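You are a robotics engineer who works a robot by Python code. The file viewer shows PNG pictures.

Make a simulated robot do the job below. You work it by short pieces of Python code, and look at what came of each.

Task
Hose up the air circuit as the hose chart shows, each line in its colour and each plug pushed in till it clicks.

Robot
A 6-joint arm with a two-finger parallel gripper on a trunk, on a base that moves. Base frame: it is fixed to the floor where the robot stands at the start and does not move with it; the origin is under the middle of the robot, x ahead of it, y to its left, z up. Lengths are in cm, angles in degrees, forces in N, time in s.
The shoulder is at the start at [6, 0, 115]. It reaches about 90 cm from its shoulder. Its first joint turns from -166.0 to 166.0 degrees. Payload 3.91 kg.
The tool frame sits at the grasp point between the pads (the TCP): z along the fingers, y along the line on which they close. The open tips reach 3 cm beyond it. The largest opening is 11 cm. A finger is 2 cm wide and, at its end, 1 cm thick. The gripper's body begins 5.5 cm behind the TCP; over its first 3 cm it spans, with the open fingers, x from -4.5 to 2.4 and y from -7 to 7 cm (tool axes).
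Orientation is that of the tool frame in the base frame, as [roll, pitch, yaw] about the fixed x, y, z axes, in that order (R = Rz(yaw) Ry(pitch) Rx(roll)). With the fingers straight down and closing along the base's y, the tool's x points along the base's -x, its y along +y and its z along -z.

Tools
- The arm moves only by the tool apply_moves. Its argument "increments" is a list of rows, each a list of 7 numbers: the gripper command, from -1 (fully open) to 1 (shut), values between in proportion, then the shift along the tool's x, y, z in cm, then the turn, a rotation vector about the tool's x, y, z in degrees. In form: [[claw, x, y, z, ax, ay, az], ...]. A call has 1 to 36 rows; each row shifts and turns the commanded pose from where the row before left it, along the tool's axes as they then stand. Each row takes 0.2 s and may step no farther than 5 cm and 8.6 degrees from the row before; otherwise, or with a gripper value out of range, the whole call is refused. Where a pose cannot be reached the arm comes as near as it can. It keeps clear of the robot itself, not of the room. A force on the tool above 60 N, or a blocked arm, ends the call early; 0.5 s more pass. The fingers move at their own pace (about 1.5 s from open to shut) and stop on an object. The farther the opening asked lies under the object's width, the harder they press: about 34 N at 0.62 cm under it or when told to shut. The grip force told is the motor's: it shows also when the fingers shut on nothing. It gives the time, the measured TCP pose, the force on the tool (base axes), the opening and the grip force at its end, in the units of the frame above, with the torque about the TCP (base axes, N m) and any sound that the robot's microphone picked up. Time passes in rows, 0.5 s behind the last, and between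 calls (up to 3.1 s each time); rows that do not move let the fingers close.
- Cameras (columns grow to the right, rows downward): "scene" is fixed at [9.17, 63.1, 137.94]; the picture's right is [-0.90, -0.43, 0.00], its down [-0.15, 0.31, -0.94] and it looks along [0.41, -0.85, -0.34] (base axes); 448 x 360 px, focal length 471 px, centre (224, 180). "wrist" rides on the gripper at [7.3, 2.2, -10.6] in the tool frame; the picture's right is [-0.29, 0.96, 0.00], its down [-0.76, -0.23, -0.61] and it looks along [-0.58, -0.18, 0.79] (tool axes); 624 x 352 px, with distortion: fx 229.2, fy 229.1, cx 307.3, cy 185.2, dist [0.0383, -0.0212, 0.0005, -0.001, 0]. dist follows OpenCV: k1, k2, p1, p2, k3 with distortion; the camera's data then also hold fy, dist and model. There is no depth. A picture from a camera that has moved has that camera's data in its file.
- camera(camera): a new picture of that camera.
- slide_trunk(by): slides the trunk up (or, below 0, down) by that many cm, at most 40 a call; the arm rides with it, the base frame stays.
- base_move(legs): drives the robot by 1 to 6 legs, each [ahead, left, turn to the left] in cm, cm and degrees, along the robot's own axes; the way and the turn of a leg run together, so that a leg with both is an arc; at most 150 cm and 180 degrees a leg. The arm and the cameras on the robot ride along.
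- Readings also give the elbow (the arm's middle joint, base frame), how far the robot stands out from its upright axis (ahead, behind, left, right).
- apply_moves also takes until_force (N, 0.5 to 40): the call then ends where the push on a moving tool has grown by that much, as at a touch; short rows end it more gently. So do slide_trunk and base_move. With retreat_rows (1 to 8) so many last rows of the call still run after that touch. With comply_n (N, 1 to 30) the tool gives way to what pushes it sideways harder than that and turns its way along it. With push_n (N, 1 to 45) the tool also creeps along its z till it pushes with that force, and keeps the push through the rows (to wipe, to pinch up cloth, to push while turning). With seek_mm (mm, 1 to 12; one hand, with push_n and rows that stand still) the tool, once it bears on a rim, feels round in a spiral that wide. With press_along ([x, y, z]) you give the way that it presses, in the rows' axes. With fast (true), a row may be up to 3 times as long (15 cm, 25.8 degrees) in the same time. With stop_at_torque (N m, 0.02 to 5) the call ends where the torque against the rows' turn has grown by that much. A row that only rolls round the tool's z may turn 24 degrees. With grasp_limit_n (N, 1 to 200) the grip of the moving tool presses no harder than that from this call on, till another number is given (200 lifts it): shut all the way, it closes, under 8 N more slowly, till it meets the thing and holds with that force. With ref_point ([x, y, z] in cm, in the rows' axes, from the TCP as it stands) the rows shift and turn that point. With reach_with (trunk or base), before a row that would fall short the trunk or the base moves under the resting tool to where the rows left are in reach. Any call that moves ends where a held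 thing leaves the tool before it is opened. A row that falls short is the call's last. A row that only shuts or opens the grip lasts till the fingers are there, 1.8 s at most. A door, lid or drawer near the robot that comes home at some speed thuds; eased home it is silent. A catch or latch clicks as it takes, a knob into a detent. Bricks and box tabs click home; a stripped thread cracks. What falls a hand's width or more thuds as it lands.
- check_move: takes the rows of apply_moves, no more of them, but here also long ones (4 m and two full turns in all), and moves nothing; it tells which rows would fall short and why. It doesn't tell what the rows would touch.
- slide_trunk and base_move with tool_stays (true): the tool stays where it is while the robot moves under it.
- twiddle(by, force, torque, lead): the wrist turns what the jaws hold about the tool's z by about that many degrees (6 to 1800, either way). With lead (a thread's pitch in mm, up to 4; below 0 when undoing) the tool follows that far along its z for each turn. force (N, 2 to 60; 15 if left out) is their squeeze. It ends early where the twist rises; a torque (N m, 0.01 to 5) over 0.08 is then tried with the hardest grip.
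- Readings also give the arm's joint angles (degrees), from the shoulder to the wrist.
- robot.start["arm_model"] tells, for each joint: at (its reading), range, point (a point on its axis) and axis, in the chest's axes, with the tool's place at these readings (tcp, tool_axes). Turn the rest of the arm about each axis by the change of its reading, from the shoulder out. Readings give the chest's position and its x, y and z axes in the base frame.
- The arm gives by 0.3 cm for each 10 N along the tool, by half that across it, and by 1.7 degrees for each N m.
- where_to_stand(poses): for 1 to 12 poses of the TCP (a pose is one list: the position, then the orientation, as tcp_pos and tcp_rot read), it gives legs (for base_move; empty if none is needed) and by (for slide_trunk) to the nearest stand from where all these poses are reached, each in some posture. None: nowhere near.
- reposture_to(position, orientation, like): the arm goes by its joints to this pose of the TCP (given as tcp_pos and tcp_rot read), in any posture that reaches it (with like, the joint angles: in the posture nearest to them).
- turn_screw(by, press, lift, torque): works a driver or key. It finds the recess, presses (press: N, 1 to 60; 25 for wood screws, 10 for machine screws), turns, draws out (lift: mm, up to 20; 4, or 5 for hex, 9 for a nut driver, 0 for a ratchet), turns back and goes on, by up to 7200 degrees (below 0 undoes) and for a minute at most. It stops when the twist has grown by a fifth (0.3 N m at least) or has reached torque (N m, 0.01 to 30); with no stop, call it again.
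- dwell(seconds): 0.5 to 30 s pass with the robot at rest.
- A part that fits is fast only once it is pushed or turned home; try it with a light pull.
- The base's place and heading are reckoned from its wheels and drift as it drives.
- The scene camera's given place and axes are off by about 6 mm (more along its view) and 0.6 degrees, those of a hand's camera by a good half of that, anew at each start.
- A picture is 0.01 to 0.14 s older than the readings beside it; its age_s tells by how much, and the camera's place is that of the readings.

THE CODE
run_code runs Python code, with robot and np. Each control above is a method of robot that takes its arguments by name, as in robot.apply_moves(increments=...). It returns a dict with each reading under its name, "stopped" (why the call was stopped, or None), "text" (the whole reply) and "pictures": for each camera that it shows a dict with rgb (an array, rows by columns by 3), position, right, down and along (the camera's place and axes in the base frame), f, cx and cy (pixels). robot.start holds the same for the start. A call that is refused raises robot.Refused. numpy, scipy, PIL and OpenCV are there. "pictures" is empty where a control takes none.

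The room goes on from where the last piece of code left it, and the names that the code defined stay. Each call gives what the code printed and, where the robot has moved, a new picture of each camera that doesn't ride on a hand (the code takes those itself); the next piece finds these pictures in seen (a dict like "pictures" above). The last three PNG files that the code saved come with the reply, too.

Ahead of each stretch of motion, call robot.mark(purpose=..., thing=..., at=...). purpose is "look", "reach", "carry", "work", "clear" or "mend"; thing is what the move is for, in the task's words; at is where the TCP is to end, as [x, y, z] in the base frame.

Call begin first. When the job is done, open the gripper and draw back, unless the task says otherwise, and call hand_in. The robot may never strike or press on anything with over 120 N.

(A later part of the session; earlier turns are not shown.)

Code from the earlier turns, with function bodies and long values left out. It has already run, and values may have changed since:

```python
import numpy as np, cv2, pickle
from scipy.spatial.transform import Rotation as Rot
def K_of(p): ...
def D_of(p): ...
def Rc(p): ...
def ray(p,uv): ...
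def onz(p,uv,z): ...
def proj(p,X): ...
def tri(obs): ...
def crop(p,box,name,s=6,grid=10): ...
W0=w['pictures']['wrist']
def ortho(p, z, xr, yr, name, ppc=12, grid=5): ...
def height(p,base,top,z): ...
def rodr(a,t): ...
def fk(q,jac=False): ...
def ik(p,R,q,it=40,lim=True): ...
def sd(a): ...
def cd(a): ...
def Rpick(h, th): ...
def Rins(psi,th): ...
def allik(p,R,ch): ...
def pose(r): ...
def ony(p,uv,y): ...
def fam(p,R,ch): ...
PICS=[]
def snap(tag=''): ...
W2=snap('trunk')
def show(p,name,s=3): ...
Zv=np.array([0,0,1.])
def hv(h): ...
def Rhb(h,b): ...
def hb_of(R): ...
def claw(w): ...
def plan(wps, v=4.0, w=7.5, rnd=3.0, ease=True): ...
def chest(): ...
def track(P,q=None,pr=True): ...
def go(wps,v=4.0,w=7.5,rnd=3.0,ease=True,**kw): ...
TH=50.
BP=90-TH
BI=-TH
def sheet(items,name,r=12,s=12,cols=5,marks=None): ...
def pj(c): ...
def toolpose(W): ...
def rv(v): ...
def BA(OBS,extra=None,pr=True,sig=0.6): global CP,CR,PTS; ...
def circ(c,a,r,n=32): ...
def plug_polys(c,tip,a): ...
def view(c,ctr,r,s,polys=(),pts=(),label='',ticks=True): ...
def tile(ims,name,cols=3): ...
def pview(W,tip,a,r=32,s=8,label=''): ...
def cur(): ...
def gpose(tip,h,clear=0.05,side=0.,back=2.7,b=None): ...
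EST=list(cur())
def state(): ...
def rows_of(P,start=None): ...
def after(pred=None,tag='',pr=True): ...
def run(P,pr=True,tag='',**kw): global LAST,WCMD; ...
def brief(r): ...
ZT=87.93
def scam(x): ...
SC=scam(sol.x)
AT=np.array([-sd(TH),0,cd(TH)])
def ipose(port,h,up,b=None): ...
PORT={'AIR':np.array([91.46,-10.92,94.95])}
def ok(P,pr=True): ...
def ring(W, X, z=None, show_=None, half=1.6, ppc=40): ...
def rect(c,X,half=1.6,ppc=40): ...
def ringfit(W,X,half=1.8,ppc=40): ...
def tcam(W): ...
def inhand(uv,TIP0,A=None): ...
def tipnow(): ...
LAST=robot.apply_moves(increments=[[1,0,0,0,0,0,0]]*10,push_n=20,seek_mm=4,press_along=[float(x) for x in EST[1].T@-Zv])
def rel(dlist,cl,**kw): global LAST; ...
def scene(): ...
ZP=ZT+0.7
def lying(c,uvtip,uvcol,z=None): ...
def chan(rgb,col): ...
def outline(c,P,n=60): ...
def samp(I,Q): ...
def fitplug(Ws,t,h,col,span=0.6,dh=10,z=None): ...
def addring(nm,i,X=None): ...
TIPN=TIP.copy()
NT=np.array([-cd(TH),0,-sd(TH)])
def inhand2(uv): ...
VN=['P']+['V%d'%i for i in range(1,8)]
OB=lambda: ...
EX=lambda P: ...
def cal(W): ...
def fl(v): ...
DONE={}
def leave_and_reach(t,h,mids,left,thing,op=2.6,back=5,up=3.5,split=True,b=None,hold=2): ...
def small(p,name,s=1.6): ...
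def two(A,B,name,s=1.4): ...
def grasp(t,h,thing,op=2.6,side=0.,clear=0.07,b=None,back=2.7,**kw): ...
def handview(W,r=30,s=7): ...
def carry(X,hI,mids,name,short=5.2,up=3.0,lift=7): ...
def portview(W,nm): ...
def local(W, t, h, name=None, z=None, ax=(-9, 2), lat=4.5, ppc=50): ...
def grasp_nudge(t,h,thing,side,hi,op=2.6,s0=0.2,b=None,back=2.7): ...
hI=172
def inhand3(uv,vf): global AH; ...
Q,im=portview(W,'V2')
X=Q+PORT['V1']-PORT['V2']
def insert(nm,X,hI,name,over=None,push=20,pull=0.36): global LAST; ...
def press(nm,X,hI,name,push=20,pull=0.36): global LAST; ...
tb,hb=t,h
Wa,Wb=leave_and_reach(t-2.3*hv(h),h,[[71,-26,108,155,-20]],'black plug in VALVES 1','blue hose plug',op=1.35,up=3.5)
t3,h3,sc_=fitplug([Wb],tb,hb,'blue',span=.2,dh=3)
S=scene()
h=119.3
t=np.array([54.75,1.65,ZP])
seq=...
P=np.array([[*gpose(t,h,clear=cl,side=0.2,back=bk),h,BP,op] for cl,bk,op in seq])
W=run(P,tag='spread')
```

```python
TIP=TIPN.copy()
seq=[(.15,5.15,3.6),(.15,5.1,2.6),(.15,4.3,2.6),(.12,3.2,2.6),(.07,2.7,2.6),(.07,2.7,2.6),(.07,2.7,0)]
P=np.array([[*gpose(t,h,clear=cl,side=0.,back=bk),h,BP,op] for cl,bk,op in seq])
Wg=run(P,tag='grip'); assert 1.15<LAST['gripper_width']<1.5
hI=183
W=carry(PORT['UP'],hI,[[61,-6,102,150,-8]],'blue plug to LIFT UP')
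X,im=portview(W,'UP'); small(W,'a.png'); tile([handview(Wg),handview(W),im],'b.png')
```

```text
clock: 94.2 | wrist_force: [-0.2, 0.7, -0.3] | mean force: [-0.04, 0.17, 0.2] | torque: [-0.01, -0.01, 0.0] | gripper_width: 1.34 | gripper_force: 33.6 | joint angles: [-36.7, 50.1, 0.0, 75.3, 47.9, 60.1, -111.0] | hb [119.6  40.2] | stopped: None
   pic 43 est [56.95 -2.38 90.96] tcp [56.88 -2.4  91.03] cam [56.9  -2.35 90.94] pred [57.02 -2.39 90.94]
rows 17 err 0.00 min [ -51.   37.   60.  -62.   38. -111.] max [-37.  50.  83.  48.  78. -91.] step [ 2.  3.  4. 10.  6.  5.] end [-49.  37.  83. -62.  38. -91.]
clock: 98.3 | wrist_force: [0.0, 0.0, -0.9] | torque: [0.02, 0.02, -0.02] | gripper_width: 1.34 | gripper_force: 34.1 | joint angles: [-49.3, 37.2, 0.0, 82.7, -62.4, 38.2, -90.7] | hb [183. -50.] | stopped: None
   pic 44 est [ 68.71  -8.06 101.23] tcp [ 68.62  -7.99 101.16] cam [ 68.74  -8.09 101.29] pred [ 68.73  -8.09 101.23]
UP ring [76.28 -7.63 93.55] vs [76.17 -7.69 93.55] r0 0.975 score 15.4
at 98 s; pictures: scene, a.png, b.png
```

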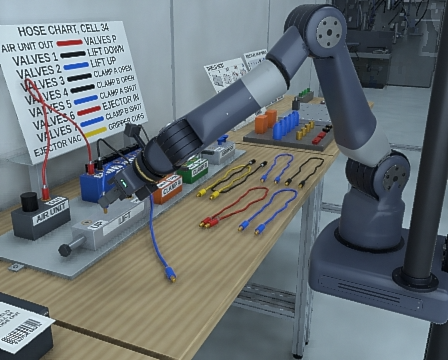

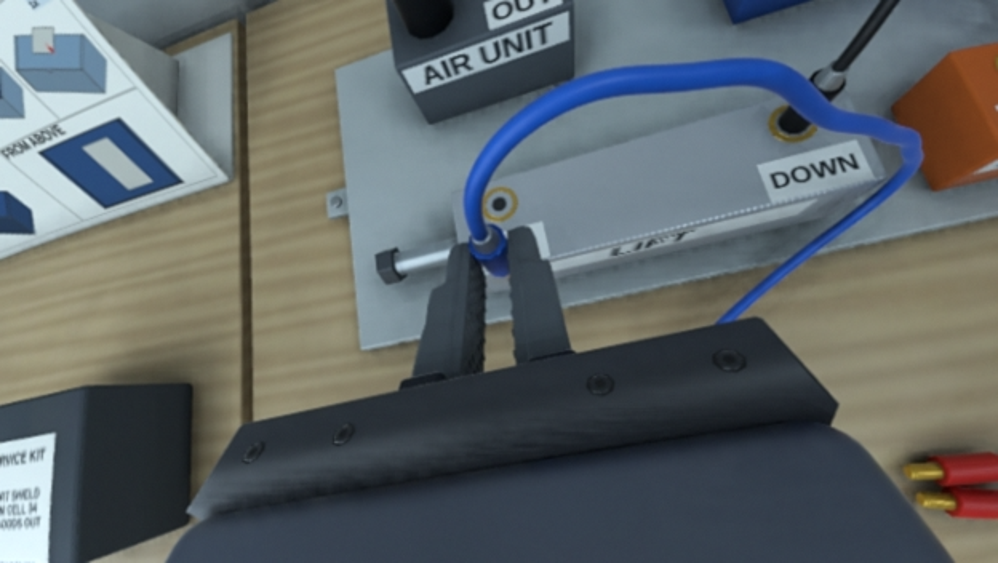

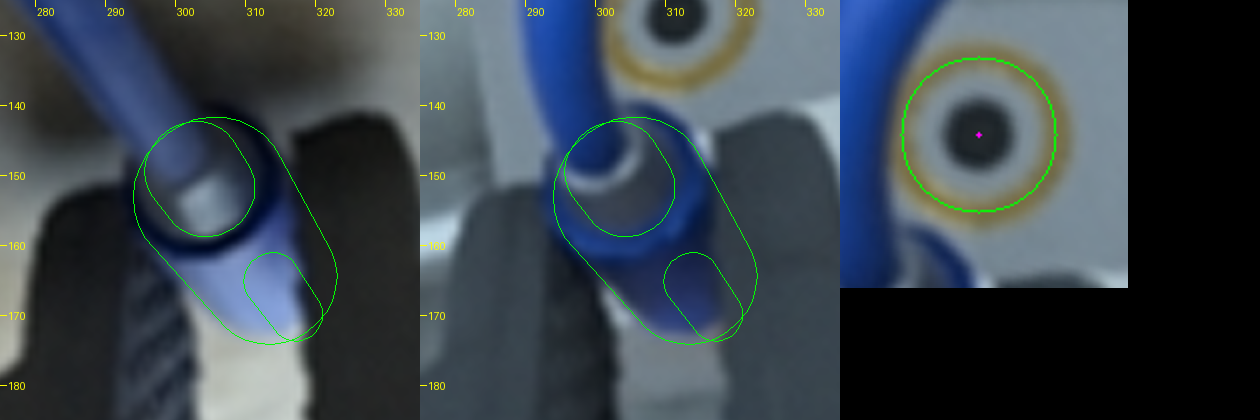

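```python
TIP=inhand3((303.6,150.6),172.8)
W=insert('UP',X,hI,'blue plug, LIFT UP')
S=scene(); crop(S,(80,130,260,300),'c.png',5)
```

```text
inhand axial,perp,y,tilt [-0.29 -0.03 -0.   -0.8 ]
over [ 0.06 -0.07  0.39] F [0.1, -0.7, -1.4]
3.8 s ['wrist_force: [-2.0, -2.0, 2.3]', 'gripper_width: 1.34', 'the tool went since the first touch: [-0.12, -0.01, -1.01]', 'heard: snap', 'stopped in row 10: it sank and bears again, or is held from two sides; the commanded pose is now the measured one'] [182.6 -52.6] tip [ 0.08 -0.02 -1.29]
PULL [-0.97, -2.48, -3.23] tip [ 0.13 -0.01 -1.36] []
at 104 s; pictures: scene, c.png
```

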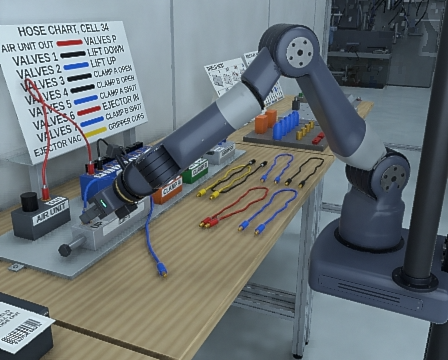

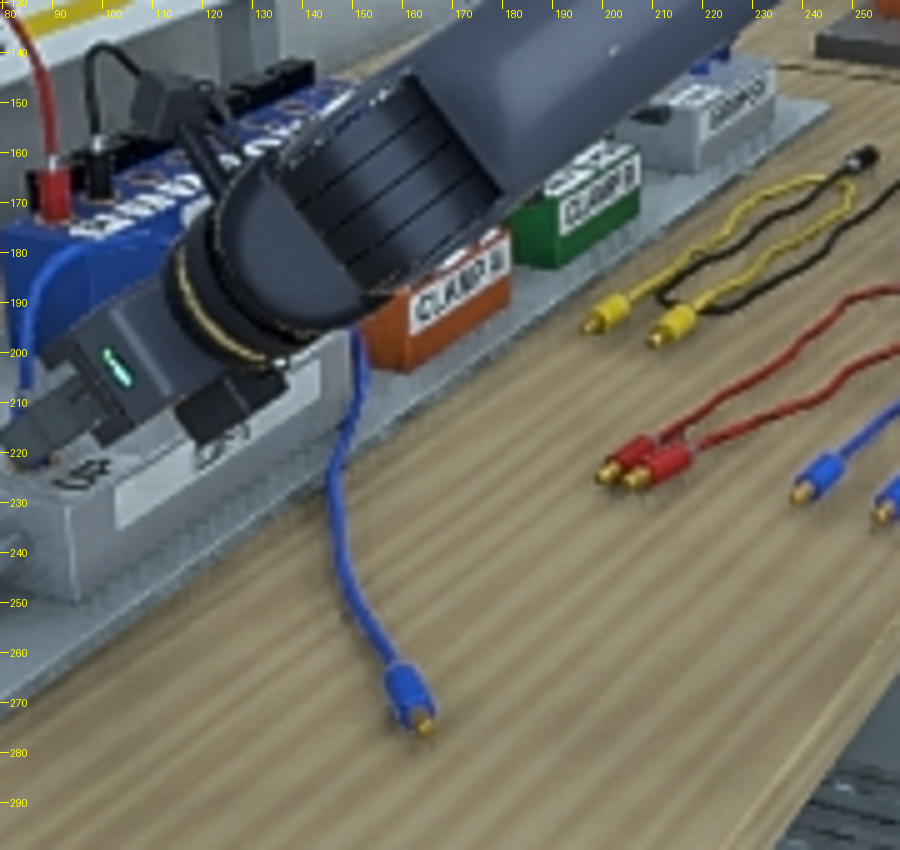

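```python
t,h,L=lying(S,(164.5,274.5),(158.7,262.7)); print(t,h,L)
t=t+0.0*hv(h)
Wa,Wb=leave_and_reach(t,h,[[62,-8,101.5,160,-10]],'blue plug in LIFT UP','other plug of blue hose',up=4)
ZF=ZT+0.82
t3,h3,sc_=fitplug([Wb],t,h,'blue',span=.9,dh=8,z=ZF); print(t3,h3,sc_)
two(Wa,Wb,'a.png'); tile([pview(Wb,t3,hv(h3),r=30,s=7)],'c.png')
```

```text
[53.9  -3.24 88.63] 136.4254733411302 4.807859131256664
rows 18 err 0.01 min [ -49.   39.   62.  -71.   34. -120.] max [-32.  49.  80.  39.  79. -84.] step [ 2.  4.  3. 12.  6.  8.] end [ -32.   49.   69.   39.   78. -120.]
clock: 109.1 | wrist_force: [0.9, -0.3, -0.5] | torque: [0.02, 0.0, 0.01] | gripper_width: 2.53 | gripper_force: 0.1 | joint angles: [-31.5, 48.9, 0.0, 68.8, 39.3, 78.3, -120.1] | hb [136.6  40. ] | stopped: None
   pic 49 est [58.37 -7.53 95.08] tcp [58.49 -7.67 95.22] cam [58.29 -7.53 95.26] pred [58.34 -7.46 94.92]
[53.8  -3.31 88.75] 136.16839876799983 0.5971970729478954
at 109 s; pictures: scene, a.png, c.png
```

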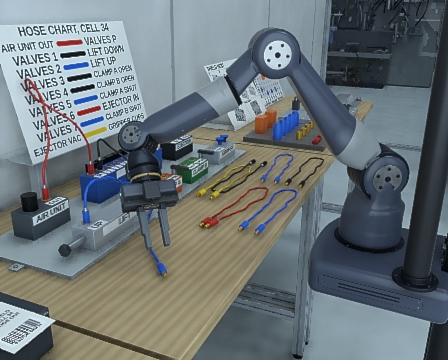

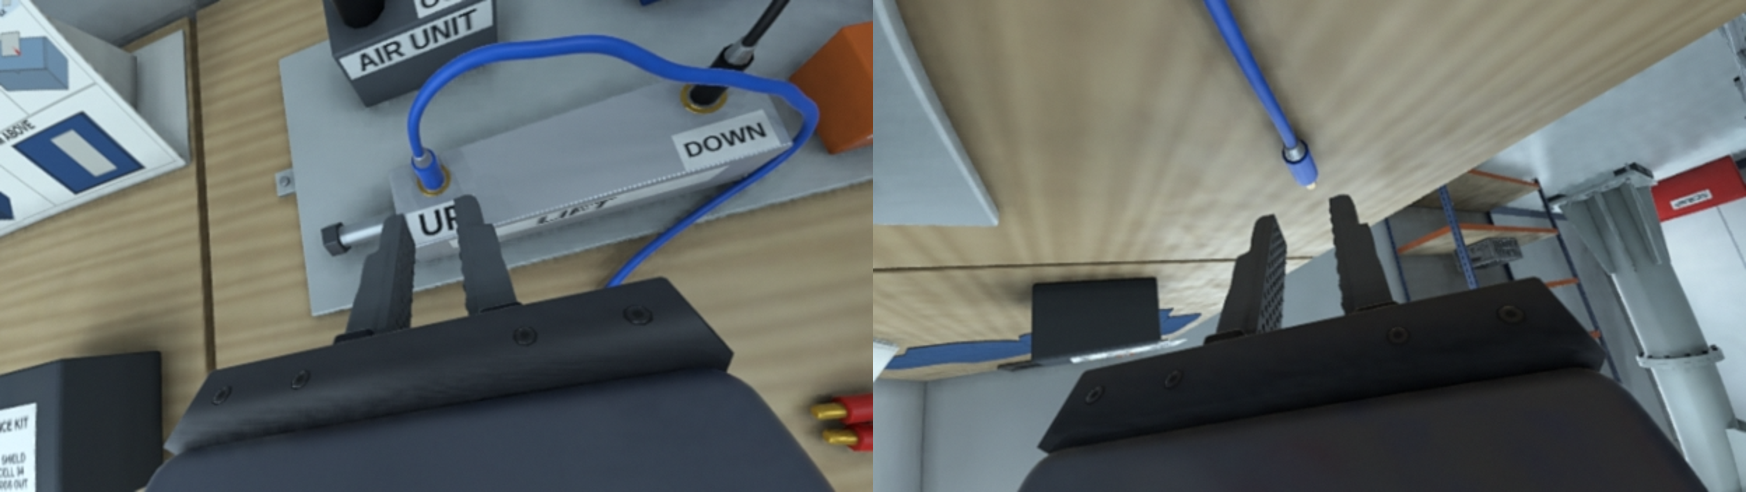

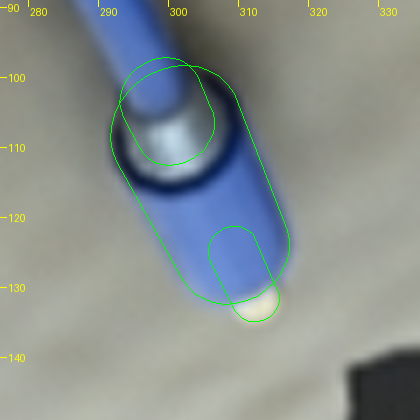

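```python
TIP=TIPN.copy()
Wg=grasp(t3,h3,'other plug of blue hose')
hI=168
W=carry(PORT['V2'],hI,[[63,-17,108,155,-12],[76,-30,112,166,-44],[82,-33.5,109,168,-50]],'blue plug to VALVES 2')
X,im=portview(W,'V2'); S=scene(); small(W,'a.png'); tile([handview(Wg),handview(W),im],'b.png'); crop(S,(40,60,240,260),'c.png',4,0)
```

```text
clock: 110.8 | wrist_force: [0.1, -0.3, 0.0] | mean force: [0.02, 0.03, 0.25] | torque: [0.03, -0.02, -0.02] | gripper_width: 1.33 | gripper_force: 34.1 | joint angles: [-33.2, 52.0, 0.0, 71.3, 40.8, 73.1, -122.6] | hb [136.6  40.1] | stopped: None
   pic 50 est [57.06 -6.52 91.  ] tcp [57.06 -6.57 91.06] cam [56.89 -6.46 91.07] pred [57.14 -6.52 90.94]
lowest corner z 88.0611237528431
rows 17 err 0.00 min [ -38.   25.   66.  -49.   28. -124.] max [ -17.   52.   79.   41.   82. -115.] step [4. 5. 3. 7. 8. 3.] end [ -17.   39.   76.  -49.   28. -116.]
clock: 114.8 | wrist_force: [-0.6, -0.3, -1.4] | torque: [-0.02, 0.05, -0.02] | gripper_width: 1.32 | gripper_force: 33.7 | joint angles: [-16.4, 38.1, 0.0, 76.1, -48.8, 27.8, -116.4] | hb [168.1 -50.1] | stopped: None
   pic 51 est [ 84.68 -34.12 103.74] tcp [ 84.57 -34.14 103.78] cam [ 84.54 -34.24 103.83] pred [ 84.81 -34.05 103.67]
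V2 ring [ 92.08 -35.43  95.99] vs [ 92.09 -35.59  95.99] r0 0.975 score 11.8
at 115 s; pictures: scene, a.png, b.png, c.png
```

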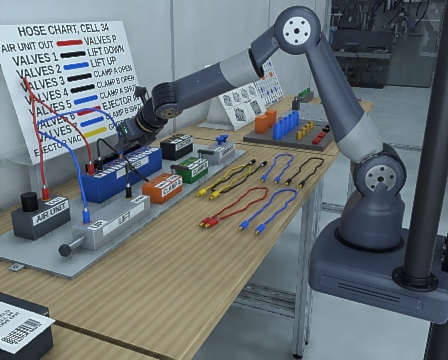

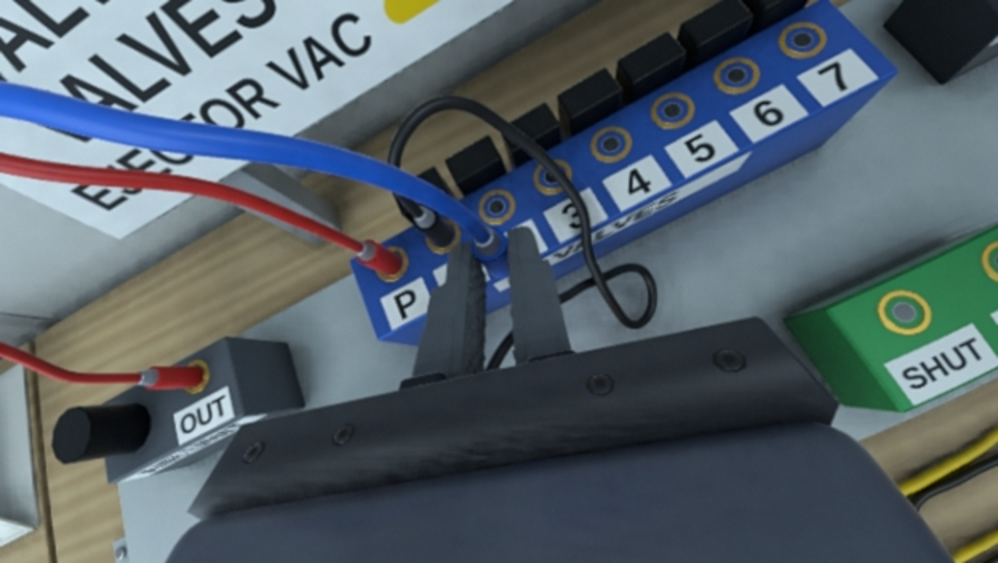

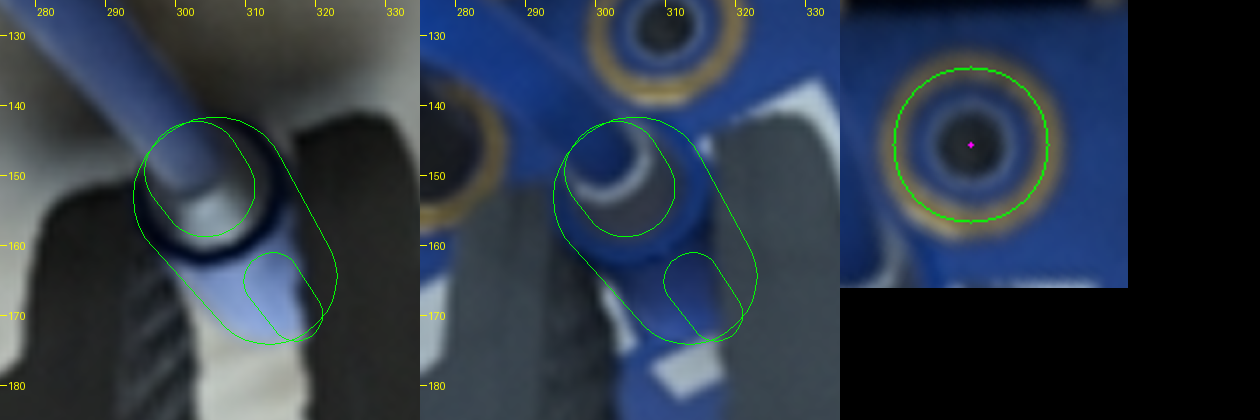

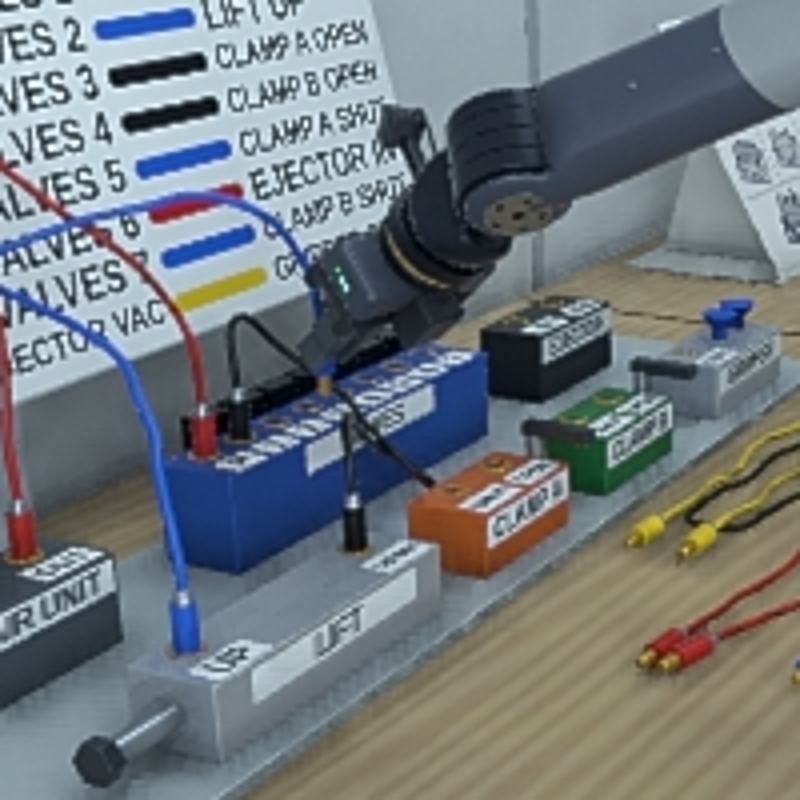

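```python
TIP=inhand3((304.6,152.2),174.2)
for nm in VN[2:]: print(nm,ringfit(W,PORT[nm])[0])
PORT['BSHUT']=np.array([78.0,-52.1,93.55]); PORT['BOPEN']=np.array([78.2,-57.9,93.55]); print(ringfit(W,PORT['BSHUT'])[0],ringfit(PICS[34],PORT['BSHUT'])[0])
W=insert('V2',X,hI,'blue plug, VALVES 2')
S=scene(); crop(S,(150,120,340,250),'c.png',7)
```

```text
inhand axial,perp,y,tilt [-0.05 -0.   -0.   -0.29]
V2 [ 92.08 -35.43  95.99]
V3 [ 92.19 -39.21  95.99]
V4 [ 92.3  -43.01  95.99]
V5 [ 92.4  -46.81  95.99]
V6 [ 92.51 -50.59  95.99]
V7 [ 92.63 -54.4   96.  ]
[ 77.54 -51.76  93.55] [ 77.71 -52.09  93.55]
over [-0.03 -0.07  0.53] F [-0.3, 0.1, -0.9]
3.5 s ['wrist_force: [-2.7, -0.6, 1.8]', 'gripper_width: 1.32', 'the tool went since the first touch: [-0.1, 0.04, -0.99]', 'heard: snap', 'stopped in row 10: it sank and bears again, or is held from two sides; the commanded pose is now the measured one'] [167.8 -52.2] tip [-0.04 -0.16 -1.28]
PULL [-2.14, -1.43, -5.28] tip [-0.03 -0.11 -1.35] []
at 121 s; pictures: scene, c.png
```

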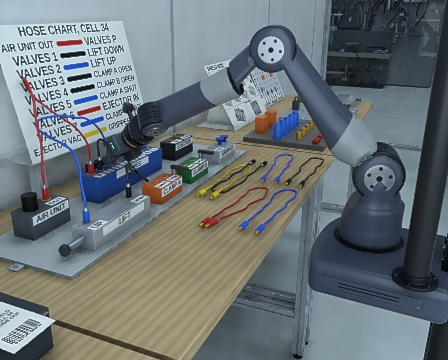

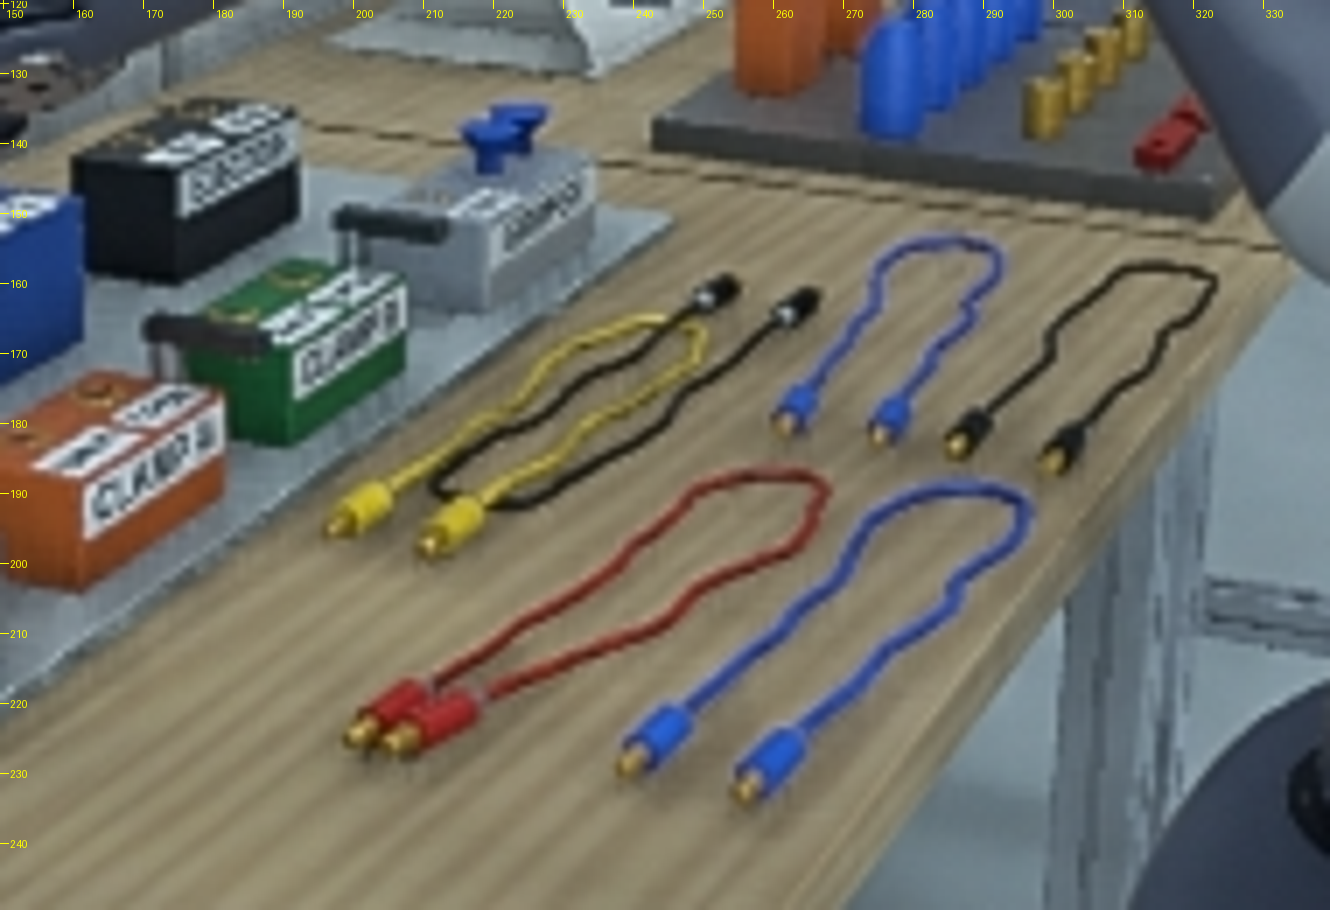

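```python
s0=state(); z=EST[1][:,2]
P=np.r_[[[*(s0[:3]-[0,0,.1]),s0[3],s0[4],2.4]]*2,plan([[*(s0[:3]-5*z+[0,0,.5]),s0[3],s0[4],2.4],[73,-33,112,158,-28,2.6]],rnd=2.0)]; P[:5,5]=2.4
ok(P); robot.mark(purpose='clear',thing='blue plug in VALVES 2',at=fl(P[-1][:3]))
Wa=run(P,tag='before base')
robot.mark(purpose='reach',thing='yellow hose',at=[73,-56,112])
LAST=robot.base_move(legs=[[0.5,-23,0]]); print(LAST['robot x, y, heading'])
Wb=after(None,'after base')
small(Wa,'a.png'); small(Wb,'b.png',2.4)
```

```text
rows 9 err 0.01 min [ -20.   24.   68.  -55.   25. -132.] max [ -15.   48.   76.  -20.   62. -111.] step [1. 5. 4. 9. 8. 7.] end [ -20.   24.   74.  -20.   62. -132.]
clock: 124.8 | wrist_force: [-0.3, 0.6, 0.0] | torque: [0.03, 0.0, 0.02] | gripper_width: 2.56 | gripper_force: 0.0 | joint angles: [-20.1, 23.7, 0.0, 73.7, -20.6, 61.6, -132.4] | hb [158.  -28.7] | stopped: None
   pic 55 est [ 73.06 -32.97 112.07] tcp [ 73.15 -32.91 112.25] cam [ 73.09 -32.99 112.03] pred [ 73. -33. 112.]
[15.42, -66.86, -1.8]
clock: 126.6 | wrist_force: [0.5, -0.1, -0.2] | torque: [0.0, 0.02, 0.0] | gripper_width: 2.56 | gripper_force: 0.0 | joint angles: [-20.1, 23.7, 0.0, 73.6, -20.5, 61.6, -132.4] | hb [157.3 -28.7] | stopped: None
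   pic 56 est [ 73.17 -56.45 112.13] tcp [ 73.21 -56.4  112.16] cam [ 73.12 -56.5  112.11] pred None
at 127 s; pictures: scene, a.png, b.png
```

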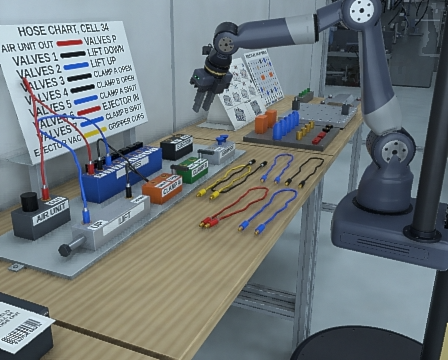

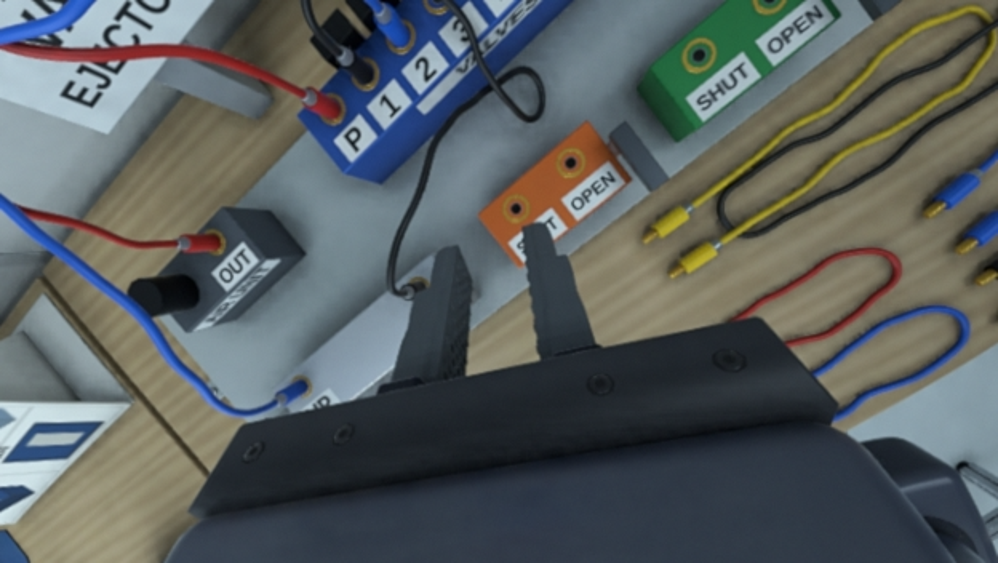

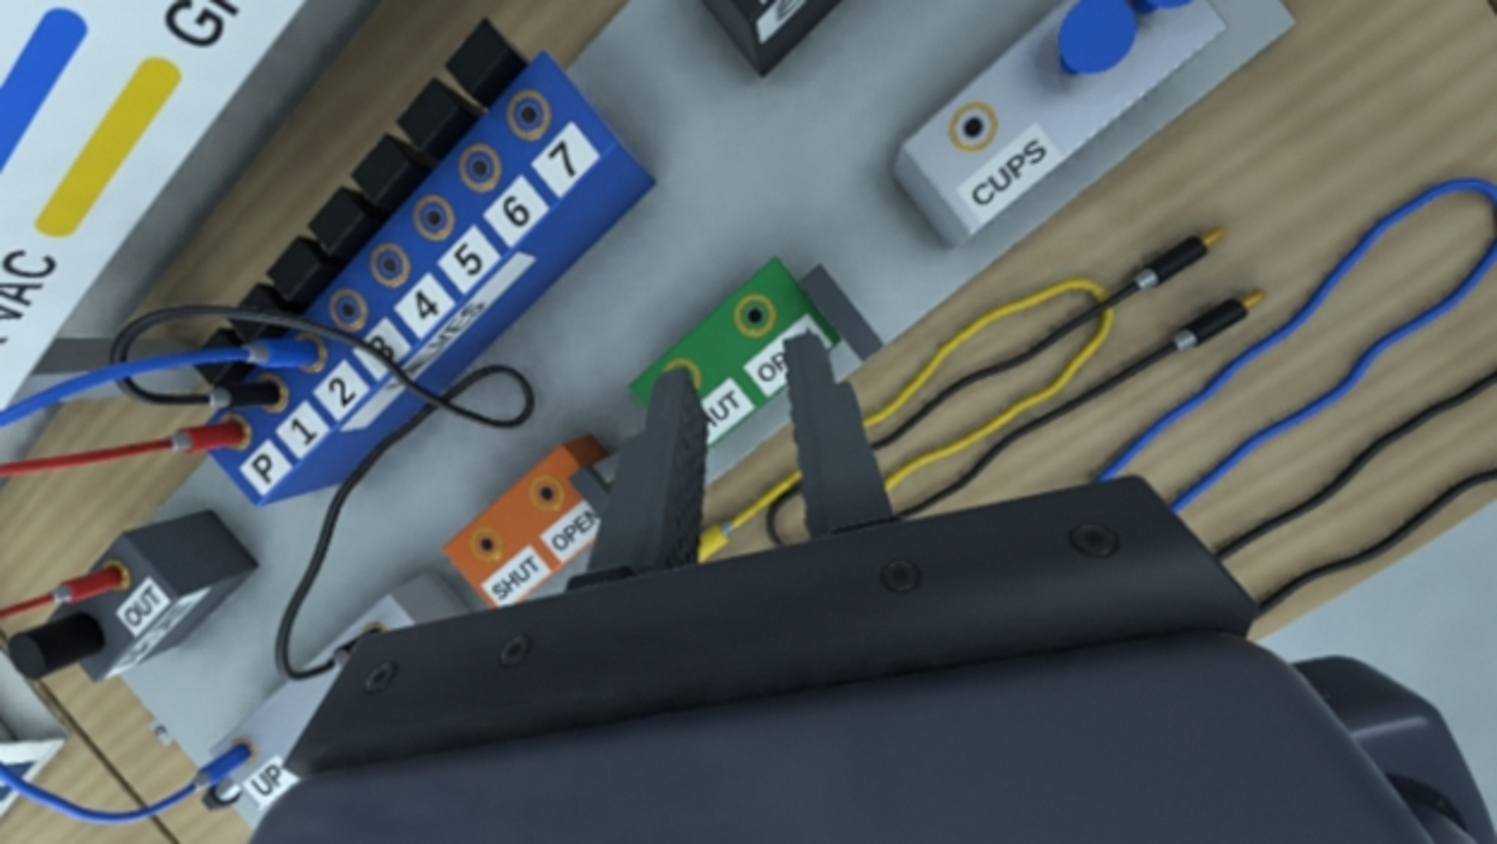

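```python
PORT['ASHUT']=np.array([77.1,-34.87,93.55]); PORT['AOPEN']=np.array([77.3,-40.55,93.55])
for nm in ('ASHUT','AOPEN','BSHUT'): 
    Q=ringfit(Wa,PORT[nm])[0]; print(nm,Q)
PORT['BSHUT']=np.array([77.65,-52.0,93.55]); PORT['BOPEN']=np.array([77.85,-57.7,93.55])
print(ringfit(Wa,PORT['BOPEN'])[0])
nms=['V3','V4','V5','V6','V7','ASHUT','AOPEN']
A=np.array([PORT[n] for n in nms]); B=np.array([ringfit(Wb,PORT[n])[0] for n in nms]); print(B-A)
def rigid(A,B):
    a=A[:,:2]-A[:,:2].mean(0); b=B[:,:2]-B[:,:2].mean(0); th=np.arctan2((a[:,0]*b[:,1]-a[:,1]*b[:,0]).sum(),(a*b).sum())
    R=Rot.from_rotvec([0,0,th]).as_matrix(); t=B.mean(0)-R@A.mean(0); t[2]=0; print('rot',np.degrees(th),'res',np.abs(A@R.T+t-B)[:,:2].max()); return R,t
Rr,tr=rigid(A,B)
def shifted(c): 
    c=dict(c); c['position']=Rr@c['position']+tr
    for k in ('right','down','along'): c[k]=Rr@c[k]
    return c
def frozen(W):
    c=dict(cal(W)); c.pop('tcp'); return shifted(c)
SC=shifted(SC); PORT={k:Rr@v+tr for k,v in PORT.items()}
Wa_=frozen(Wa); W2_=frozen(W2)
PORT['BOPEN']=ringfit(Wb,PORT['BOPEN'])[0]; print(PORT['BOPEN'])
X=onz(cal(Wb),(405.3,52.7),93.55); Q,u,r0,sc_,im=ringfit(Wb,X); print('CUPS',Q,r0); PORT['CUPS']=Q
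print(tri([(cal(Wb),u),(shifted(dict(cal(W0),**{})),(119.7,275.3))]))
for uv in [(171,138.5),(181,134.5)]: print(onz(SC,uv,94.8))
ortho(Wa_,ZP,(42,84),(-82,-38),'a.png',ppc=18,grid=2)
ortho(cal(Wb),ZP,(42,84),(-100,-52),'b.png',ppc=18,grid=2)
```

```text
ASHUT [ 77.09 -34.83  93.55]
AOPEN [ 77.24 -40.41  93.55]
BSHUT [ 77.51 -51.89  93.55]
[ 77.56 -57.39  93.55]
[[ 0.04  0.06  0.  ]
 [ 0.04  0.09  0.  ]
 [ 0.04  0.11  0.  ]
 [ 0.04  0.14  0.  ]
 [ 0.04  0.16  0.  ]
 [ 0.16  0.11  0.  ]
 [ 0.11 -0.04  0.  ]]
rot 0.01535174831529101 res 0.1256844524907379
[ 77.78 -57.47  93.55]
CUPS [ 78.17 -71.7   93.55] 0.9750000000000002
(array([ 77.92, -71.75,  93.82]), [array([2.2, 0.5]), array([0.8, 0.2])])
[ 94.09 -71.    94.8 ]
[ 93.82 -77.32  94.8 ]
at 127 s; pictures: a.png, b.png
```

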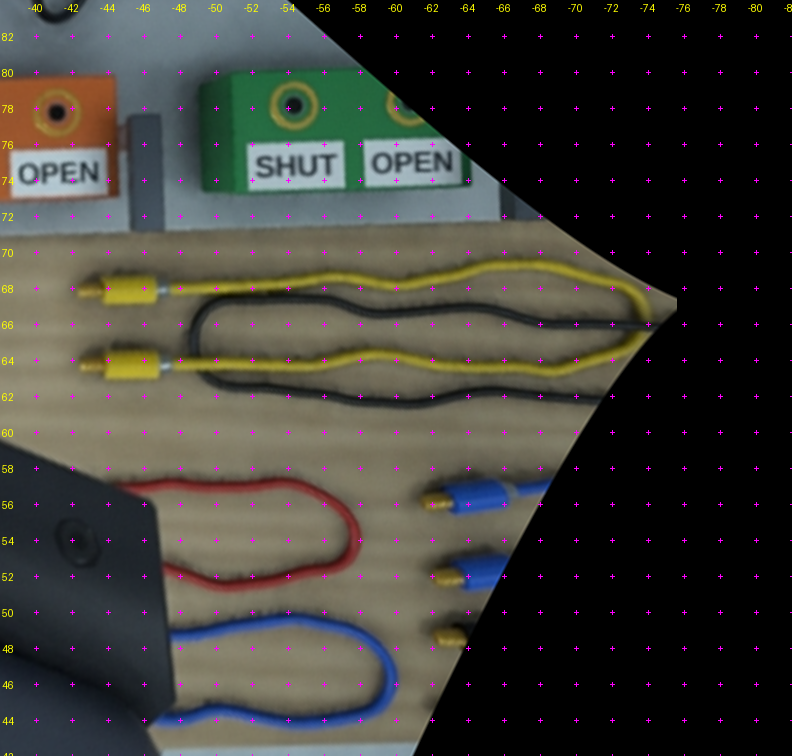

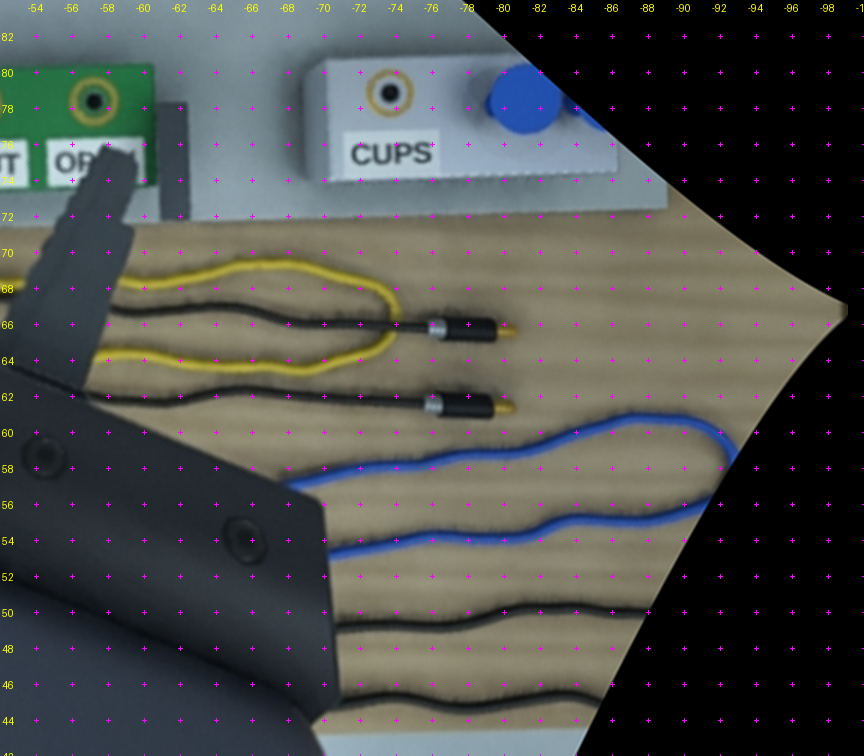

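```python
def set_th(th):
    global TH,BP,BI,AT,NT,TIPN,TIP
    TH=float(th); BP=90-TH; BI=-TH; AT=np.array([-sd(TH),0,cd(TH)]); NT=np.array([-cd(TH),0,-sd(TH)])
    TIPN=np.array([0,-.01,3])+2.745*AT+(0.058+0.643-cd(TH))*NT; TIP=TIPN.copy()
set_th(50); print(TIPN); set_th(55)
t,h,sc_=fitplug([Wa_,W2_],np.array([67.85,-42.3,ZP]),92,'yellow',span=.3,dh=3); print(t,h,sc_)
def reach(t,h,mids,thing,op=2.6,up=4):
    G=gpose(t,h); pre=G+[0,0,up]-1.5*hv(h)
    P=plan([[*m,op] for m in mids]+[[*pre,h,BP,op]],rnd=2.0); ok(P)
    robot.mark(purpose='reach',thing=thing,at=fl(G)); return run(P,tag='pre grasp')
Wb=reach(t,h-1,[[68,-51,105,115,10]],'yellow hose plug')
t3,h3,sc_=fitplug([Wb],t,h,'yellow',span=.4,dh=4,z=ZF); print(t3,h3,sc_)
small(Wb,'a.png'); tile([pview(Wb,t3,hv(h3),r=30,s=7)],'c.png')
```

```text
[-2.14 -0.01  4.72]
[ 67.79 -42.24  88.63] 92.25422656809785 1.5707752608543046
rows 14 err 0.00 min [ -21.   24.   66.  -20.   59. -132.] max [ -10.   40.   84.   42.   81. -100.] step [1. 2. 4. 7. 5. 4.] end [ -10.   40.   84.   42.   59. -106.]
clock: 129.9 | wrist_force: [-0.9, 1.4, 0.3] | torque: [-0.02, -0.02, -0.03] | gripper_width: 2.56 | gripper_force: 0.0 | joint angles: [-10.5, 39.4, 0.0, 84.2, 41.6, 58.9, -105.5] | hb [91. 35.] | stopped: None
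   pic 57 est [ 67.92 -48.06  95.04] tcp [ 67.94 -48.    95.04] cam [ 67.91 -47.92  95.11] pred [ 67.92 -48.16  95.01]
[ 67.73 -42.46  88.75] 93.95146870977018 0.42975564589249277
at 130 s; pictures: scene, a.png, c.png
```

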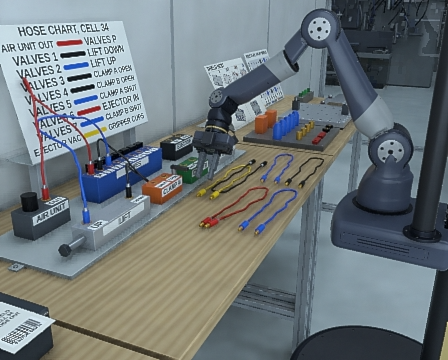

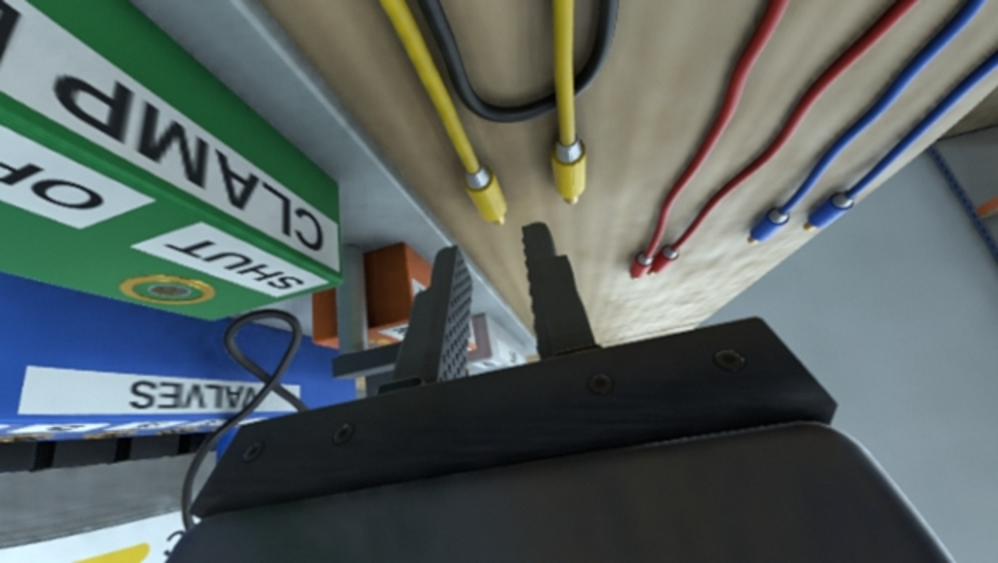

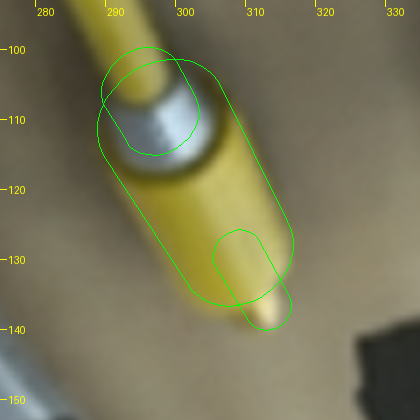

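```python
Wg=grasp(np.array([67.76,-42.35,ZP]),91.5,'yellow hose plug',until_force=8)
hI=160
W=carry(PORT['CUPS'],hI,[[66,-58,103.5,125,-5]],'yellow plug to GRIPPER CUPS')
X,im=portview(W,'CUPS'); S=scene(); small(W,'a.png'); tile([handview(Wg),handview(W),im],'b.png'); crop(S,(150,100,340,250),'c.png',5)
```

```text
clock: 132.7 | wrist_force: [0.1, -0.2, -0.7] | mean force: [0.34, 0.42, -0.03] | torque: [0.0, -0.03, -0.01] | gripper_width: 1.33 | gripper_force: 33.8 | joint angles: [-11.8, 44.0, 0.0, 84.6, 43.9, 54.9, -108.9] | hb [91.9 34.9] | stopped: None
   pic 58 est [ 67.91 -46.81  91.09] tcp [ 67.92 -46.86  91.18] cam [ 67.97 -46.84  91.12] pred [ 67.88 -46.77  91.03]
lowest corner z 88.06058066239625
rows 17 err 0.02 min [ -16.   22.   77. -103.   21. -112.] max [ -8.  44. 110.  44.  73. -61.] step [ 3.  4.  4. 23.  7. 18.] end [  -8.   23.  110. -103.   21.  -61.]
clock: 136.5 | wrist_force: [0.1, -0.4, -0.5] | torque: [0.04, 0.01, 0.0] | gripper_width: 1.33 | gripper_force: 33.9 | joint angles: [-7.6, 22.7, 0.0, 110.0, -102.3, 21.2, -61.0] | hb [159.9 -54.7] | stopped: None
   pic 59 est [ 71.07 -69.15 100.93] tcp [ 70.97 -69.17 100.86] cam [ 71.13 -69.17 100.83] pred [ 71.09 -69.14 101.02]
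CUPS ring [ 78.41 -71.64  93.55] vs [ 78.17 -71.7   93.55] r0 1.000 score 10.9
at 137 s; pictures: scene, a.png, b.png, c.png
```

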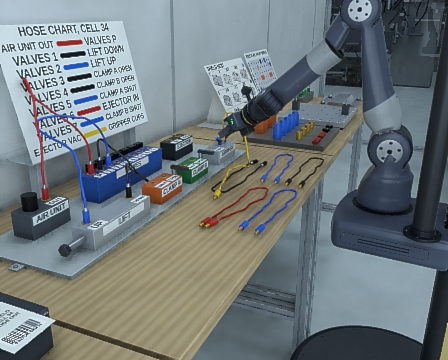

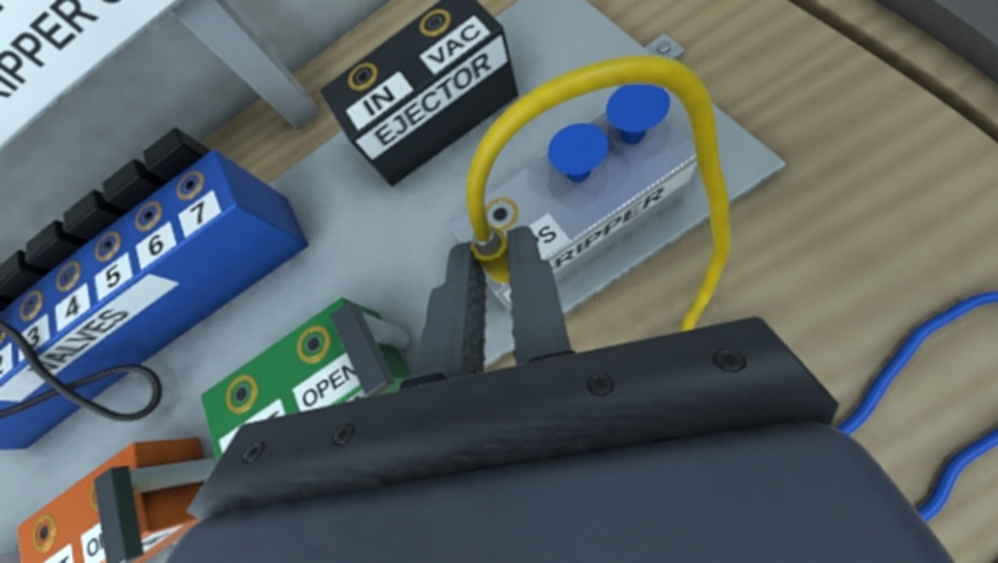

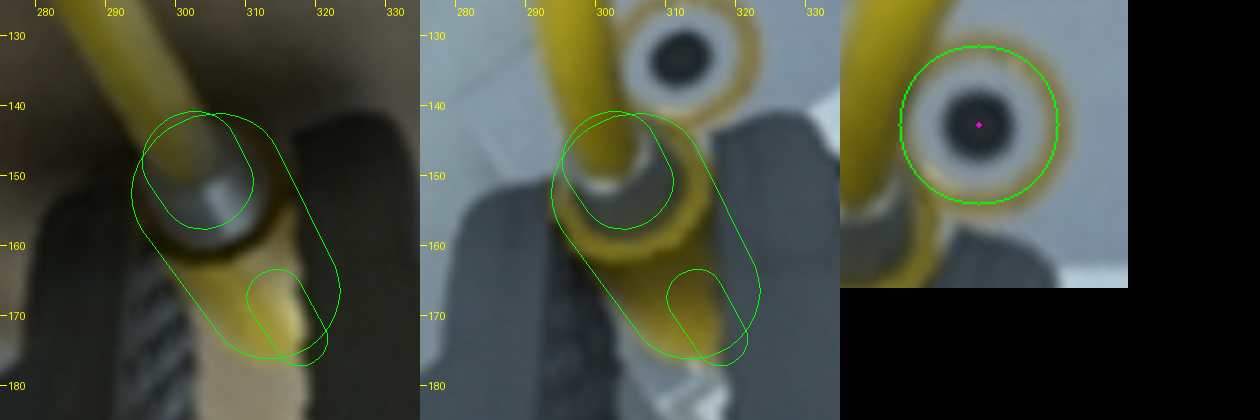

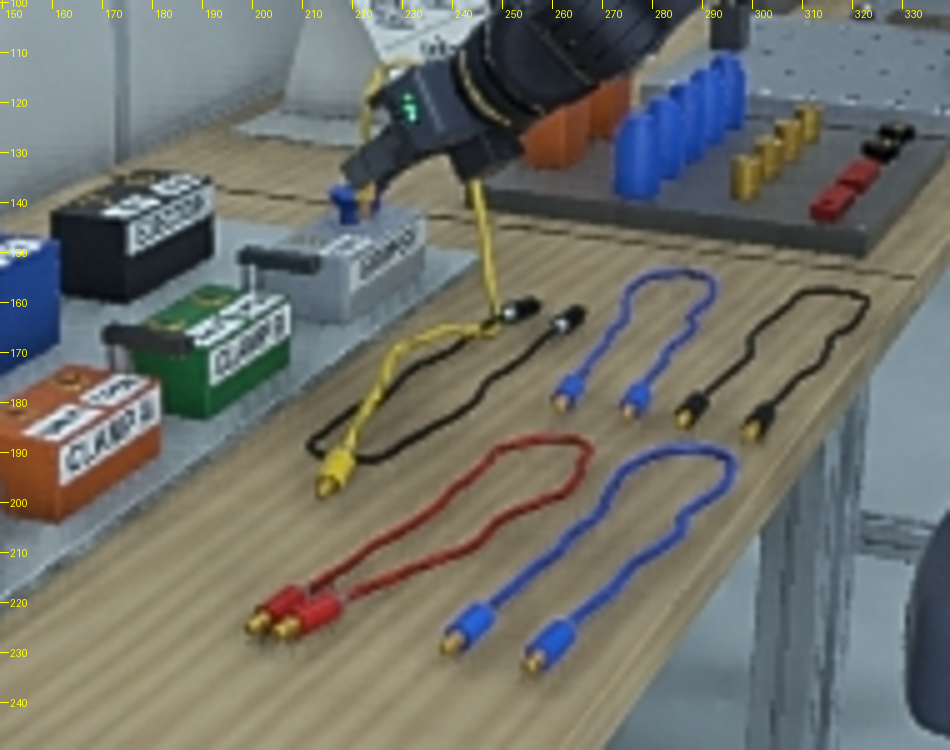

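```python
u56=ringfit(PICS[56],PORT['CUPS'])[1]; u59=ringfit(W,X)[1]
print(tri([(cal(PICS[56]),u56),(cal(W),u59)]))
for nm in ('V7','V6','BOPEN'):
    print(nm,tri([(cal(PICS[56]),ringfit(PICS[56],PORT[nm])[1]),(cal(W),ringfit(W,PORT[nm])[1])]))
print('arm',tri([(cal(PICS[56]),(341,110)),(cal(W),(220,188.5))]),tri([(SC,(197.5,149)),(cal(W),(207.5,194))]))
for nm,uv in (('IN',(226.5,47.5)),('VAC',(271.5,14.3))):
    Q,u,r0,s_,im=ringfit(W,onz(cal(W),uv,94.8)); PORT[nm]=Q; print(nm,Q,r0)
```

```text
(array([ 78.14, -71.57,  93.95]), [array([ 0.1, -0.2]), array([-0.1,  0.2])])
V7 (array([ 92.56, -54.61,  96.24]), [array([-0. , -0.2]), array([-0. ,  0.2])])
V6 (array([ 92.46, -50.83,  96.22]), [array([-0. , -0.3]), array([-0.1,  0.2])])
BOPEN (array([ 77.74, -57.52,  93.9 ]), [array([ 0. , -0.2]), array([-0.1,  0.2])])
arm (array([ 77.48, -61.73,  95.8 ]), [array([ 0.1, -0.5]), array([-0.1,  0.6])]) (array([ 77.82, -60.47,  95.84]), [array([0.2, 0.2]), array([-0.7, -0.5])])
IN [ 93.75 -68.98  94.8 ] 1.0000000000000002
VAC [ 93.95 -75.5   94.8 ] 1.0000000000000002
at 137 s; pictures: none, as the robot has not moved
```

```python
TIP=inhand3((304.5,151.8),176.5)
X=ringfit(W,np.array([78.3,-71.6,93.7]))[0]; print(X)
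W=insert('CUPS',X,hI,'yellow plug, GRIPPER CUPS')
S=scene(); crop(S,(180,120,300,220),'c.png',8)
```

```text
inhand axial,perp,y,tilt [-0.    0.01 -0.   -0.57]
[ 78.31 -71.61  93.7 ]
over [0.05 0.   0.42] F [0.0, 0.9, 0.0]
3.8 s ['wrist_force: [-2.1, 1.0, 3.3]', 'gripper_width: 1.33', 'the tool went since the first touch: [-0.23, 0.05, -1.42]', 'heard: snap', 'stopped in row 10: it sank and bears again, or is held from two sides; the commanded pose is now the measured one'] [159.8 -57.5] tip [-0.06 -0.06 -1.41]
PULL [-1.47, -0.43, -3.3] tip [-0.01 -0.03 -1.42] []
at 143 s; pictures: scene, c.png
```

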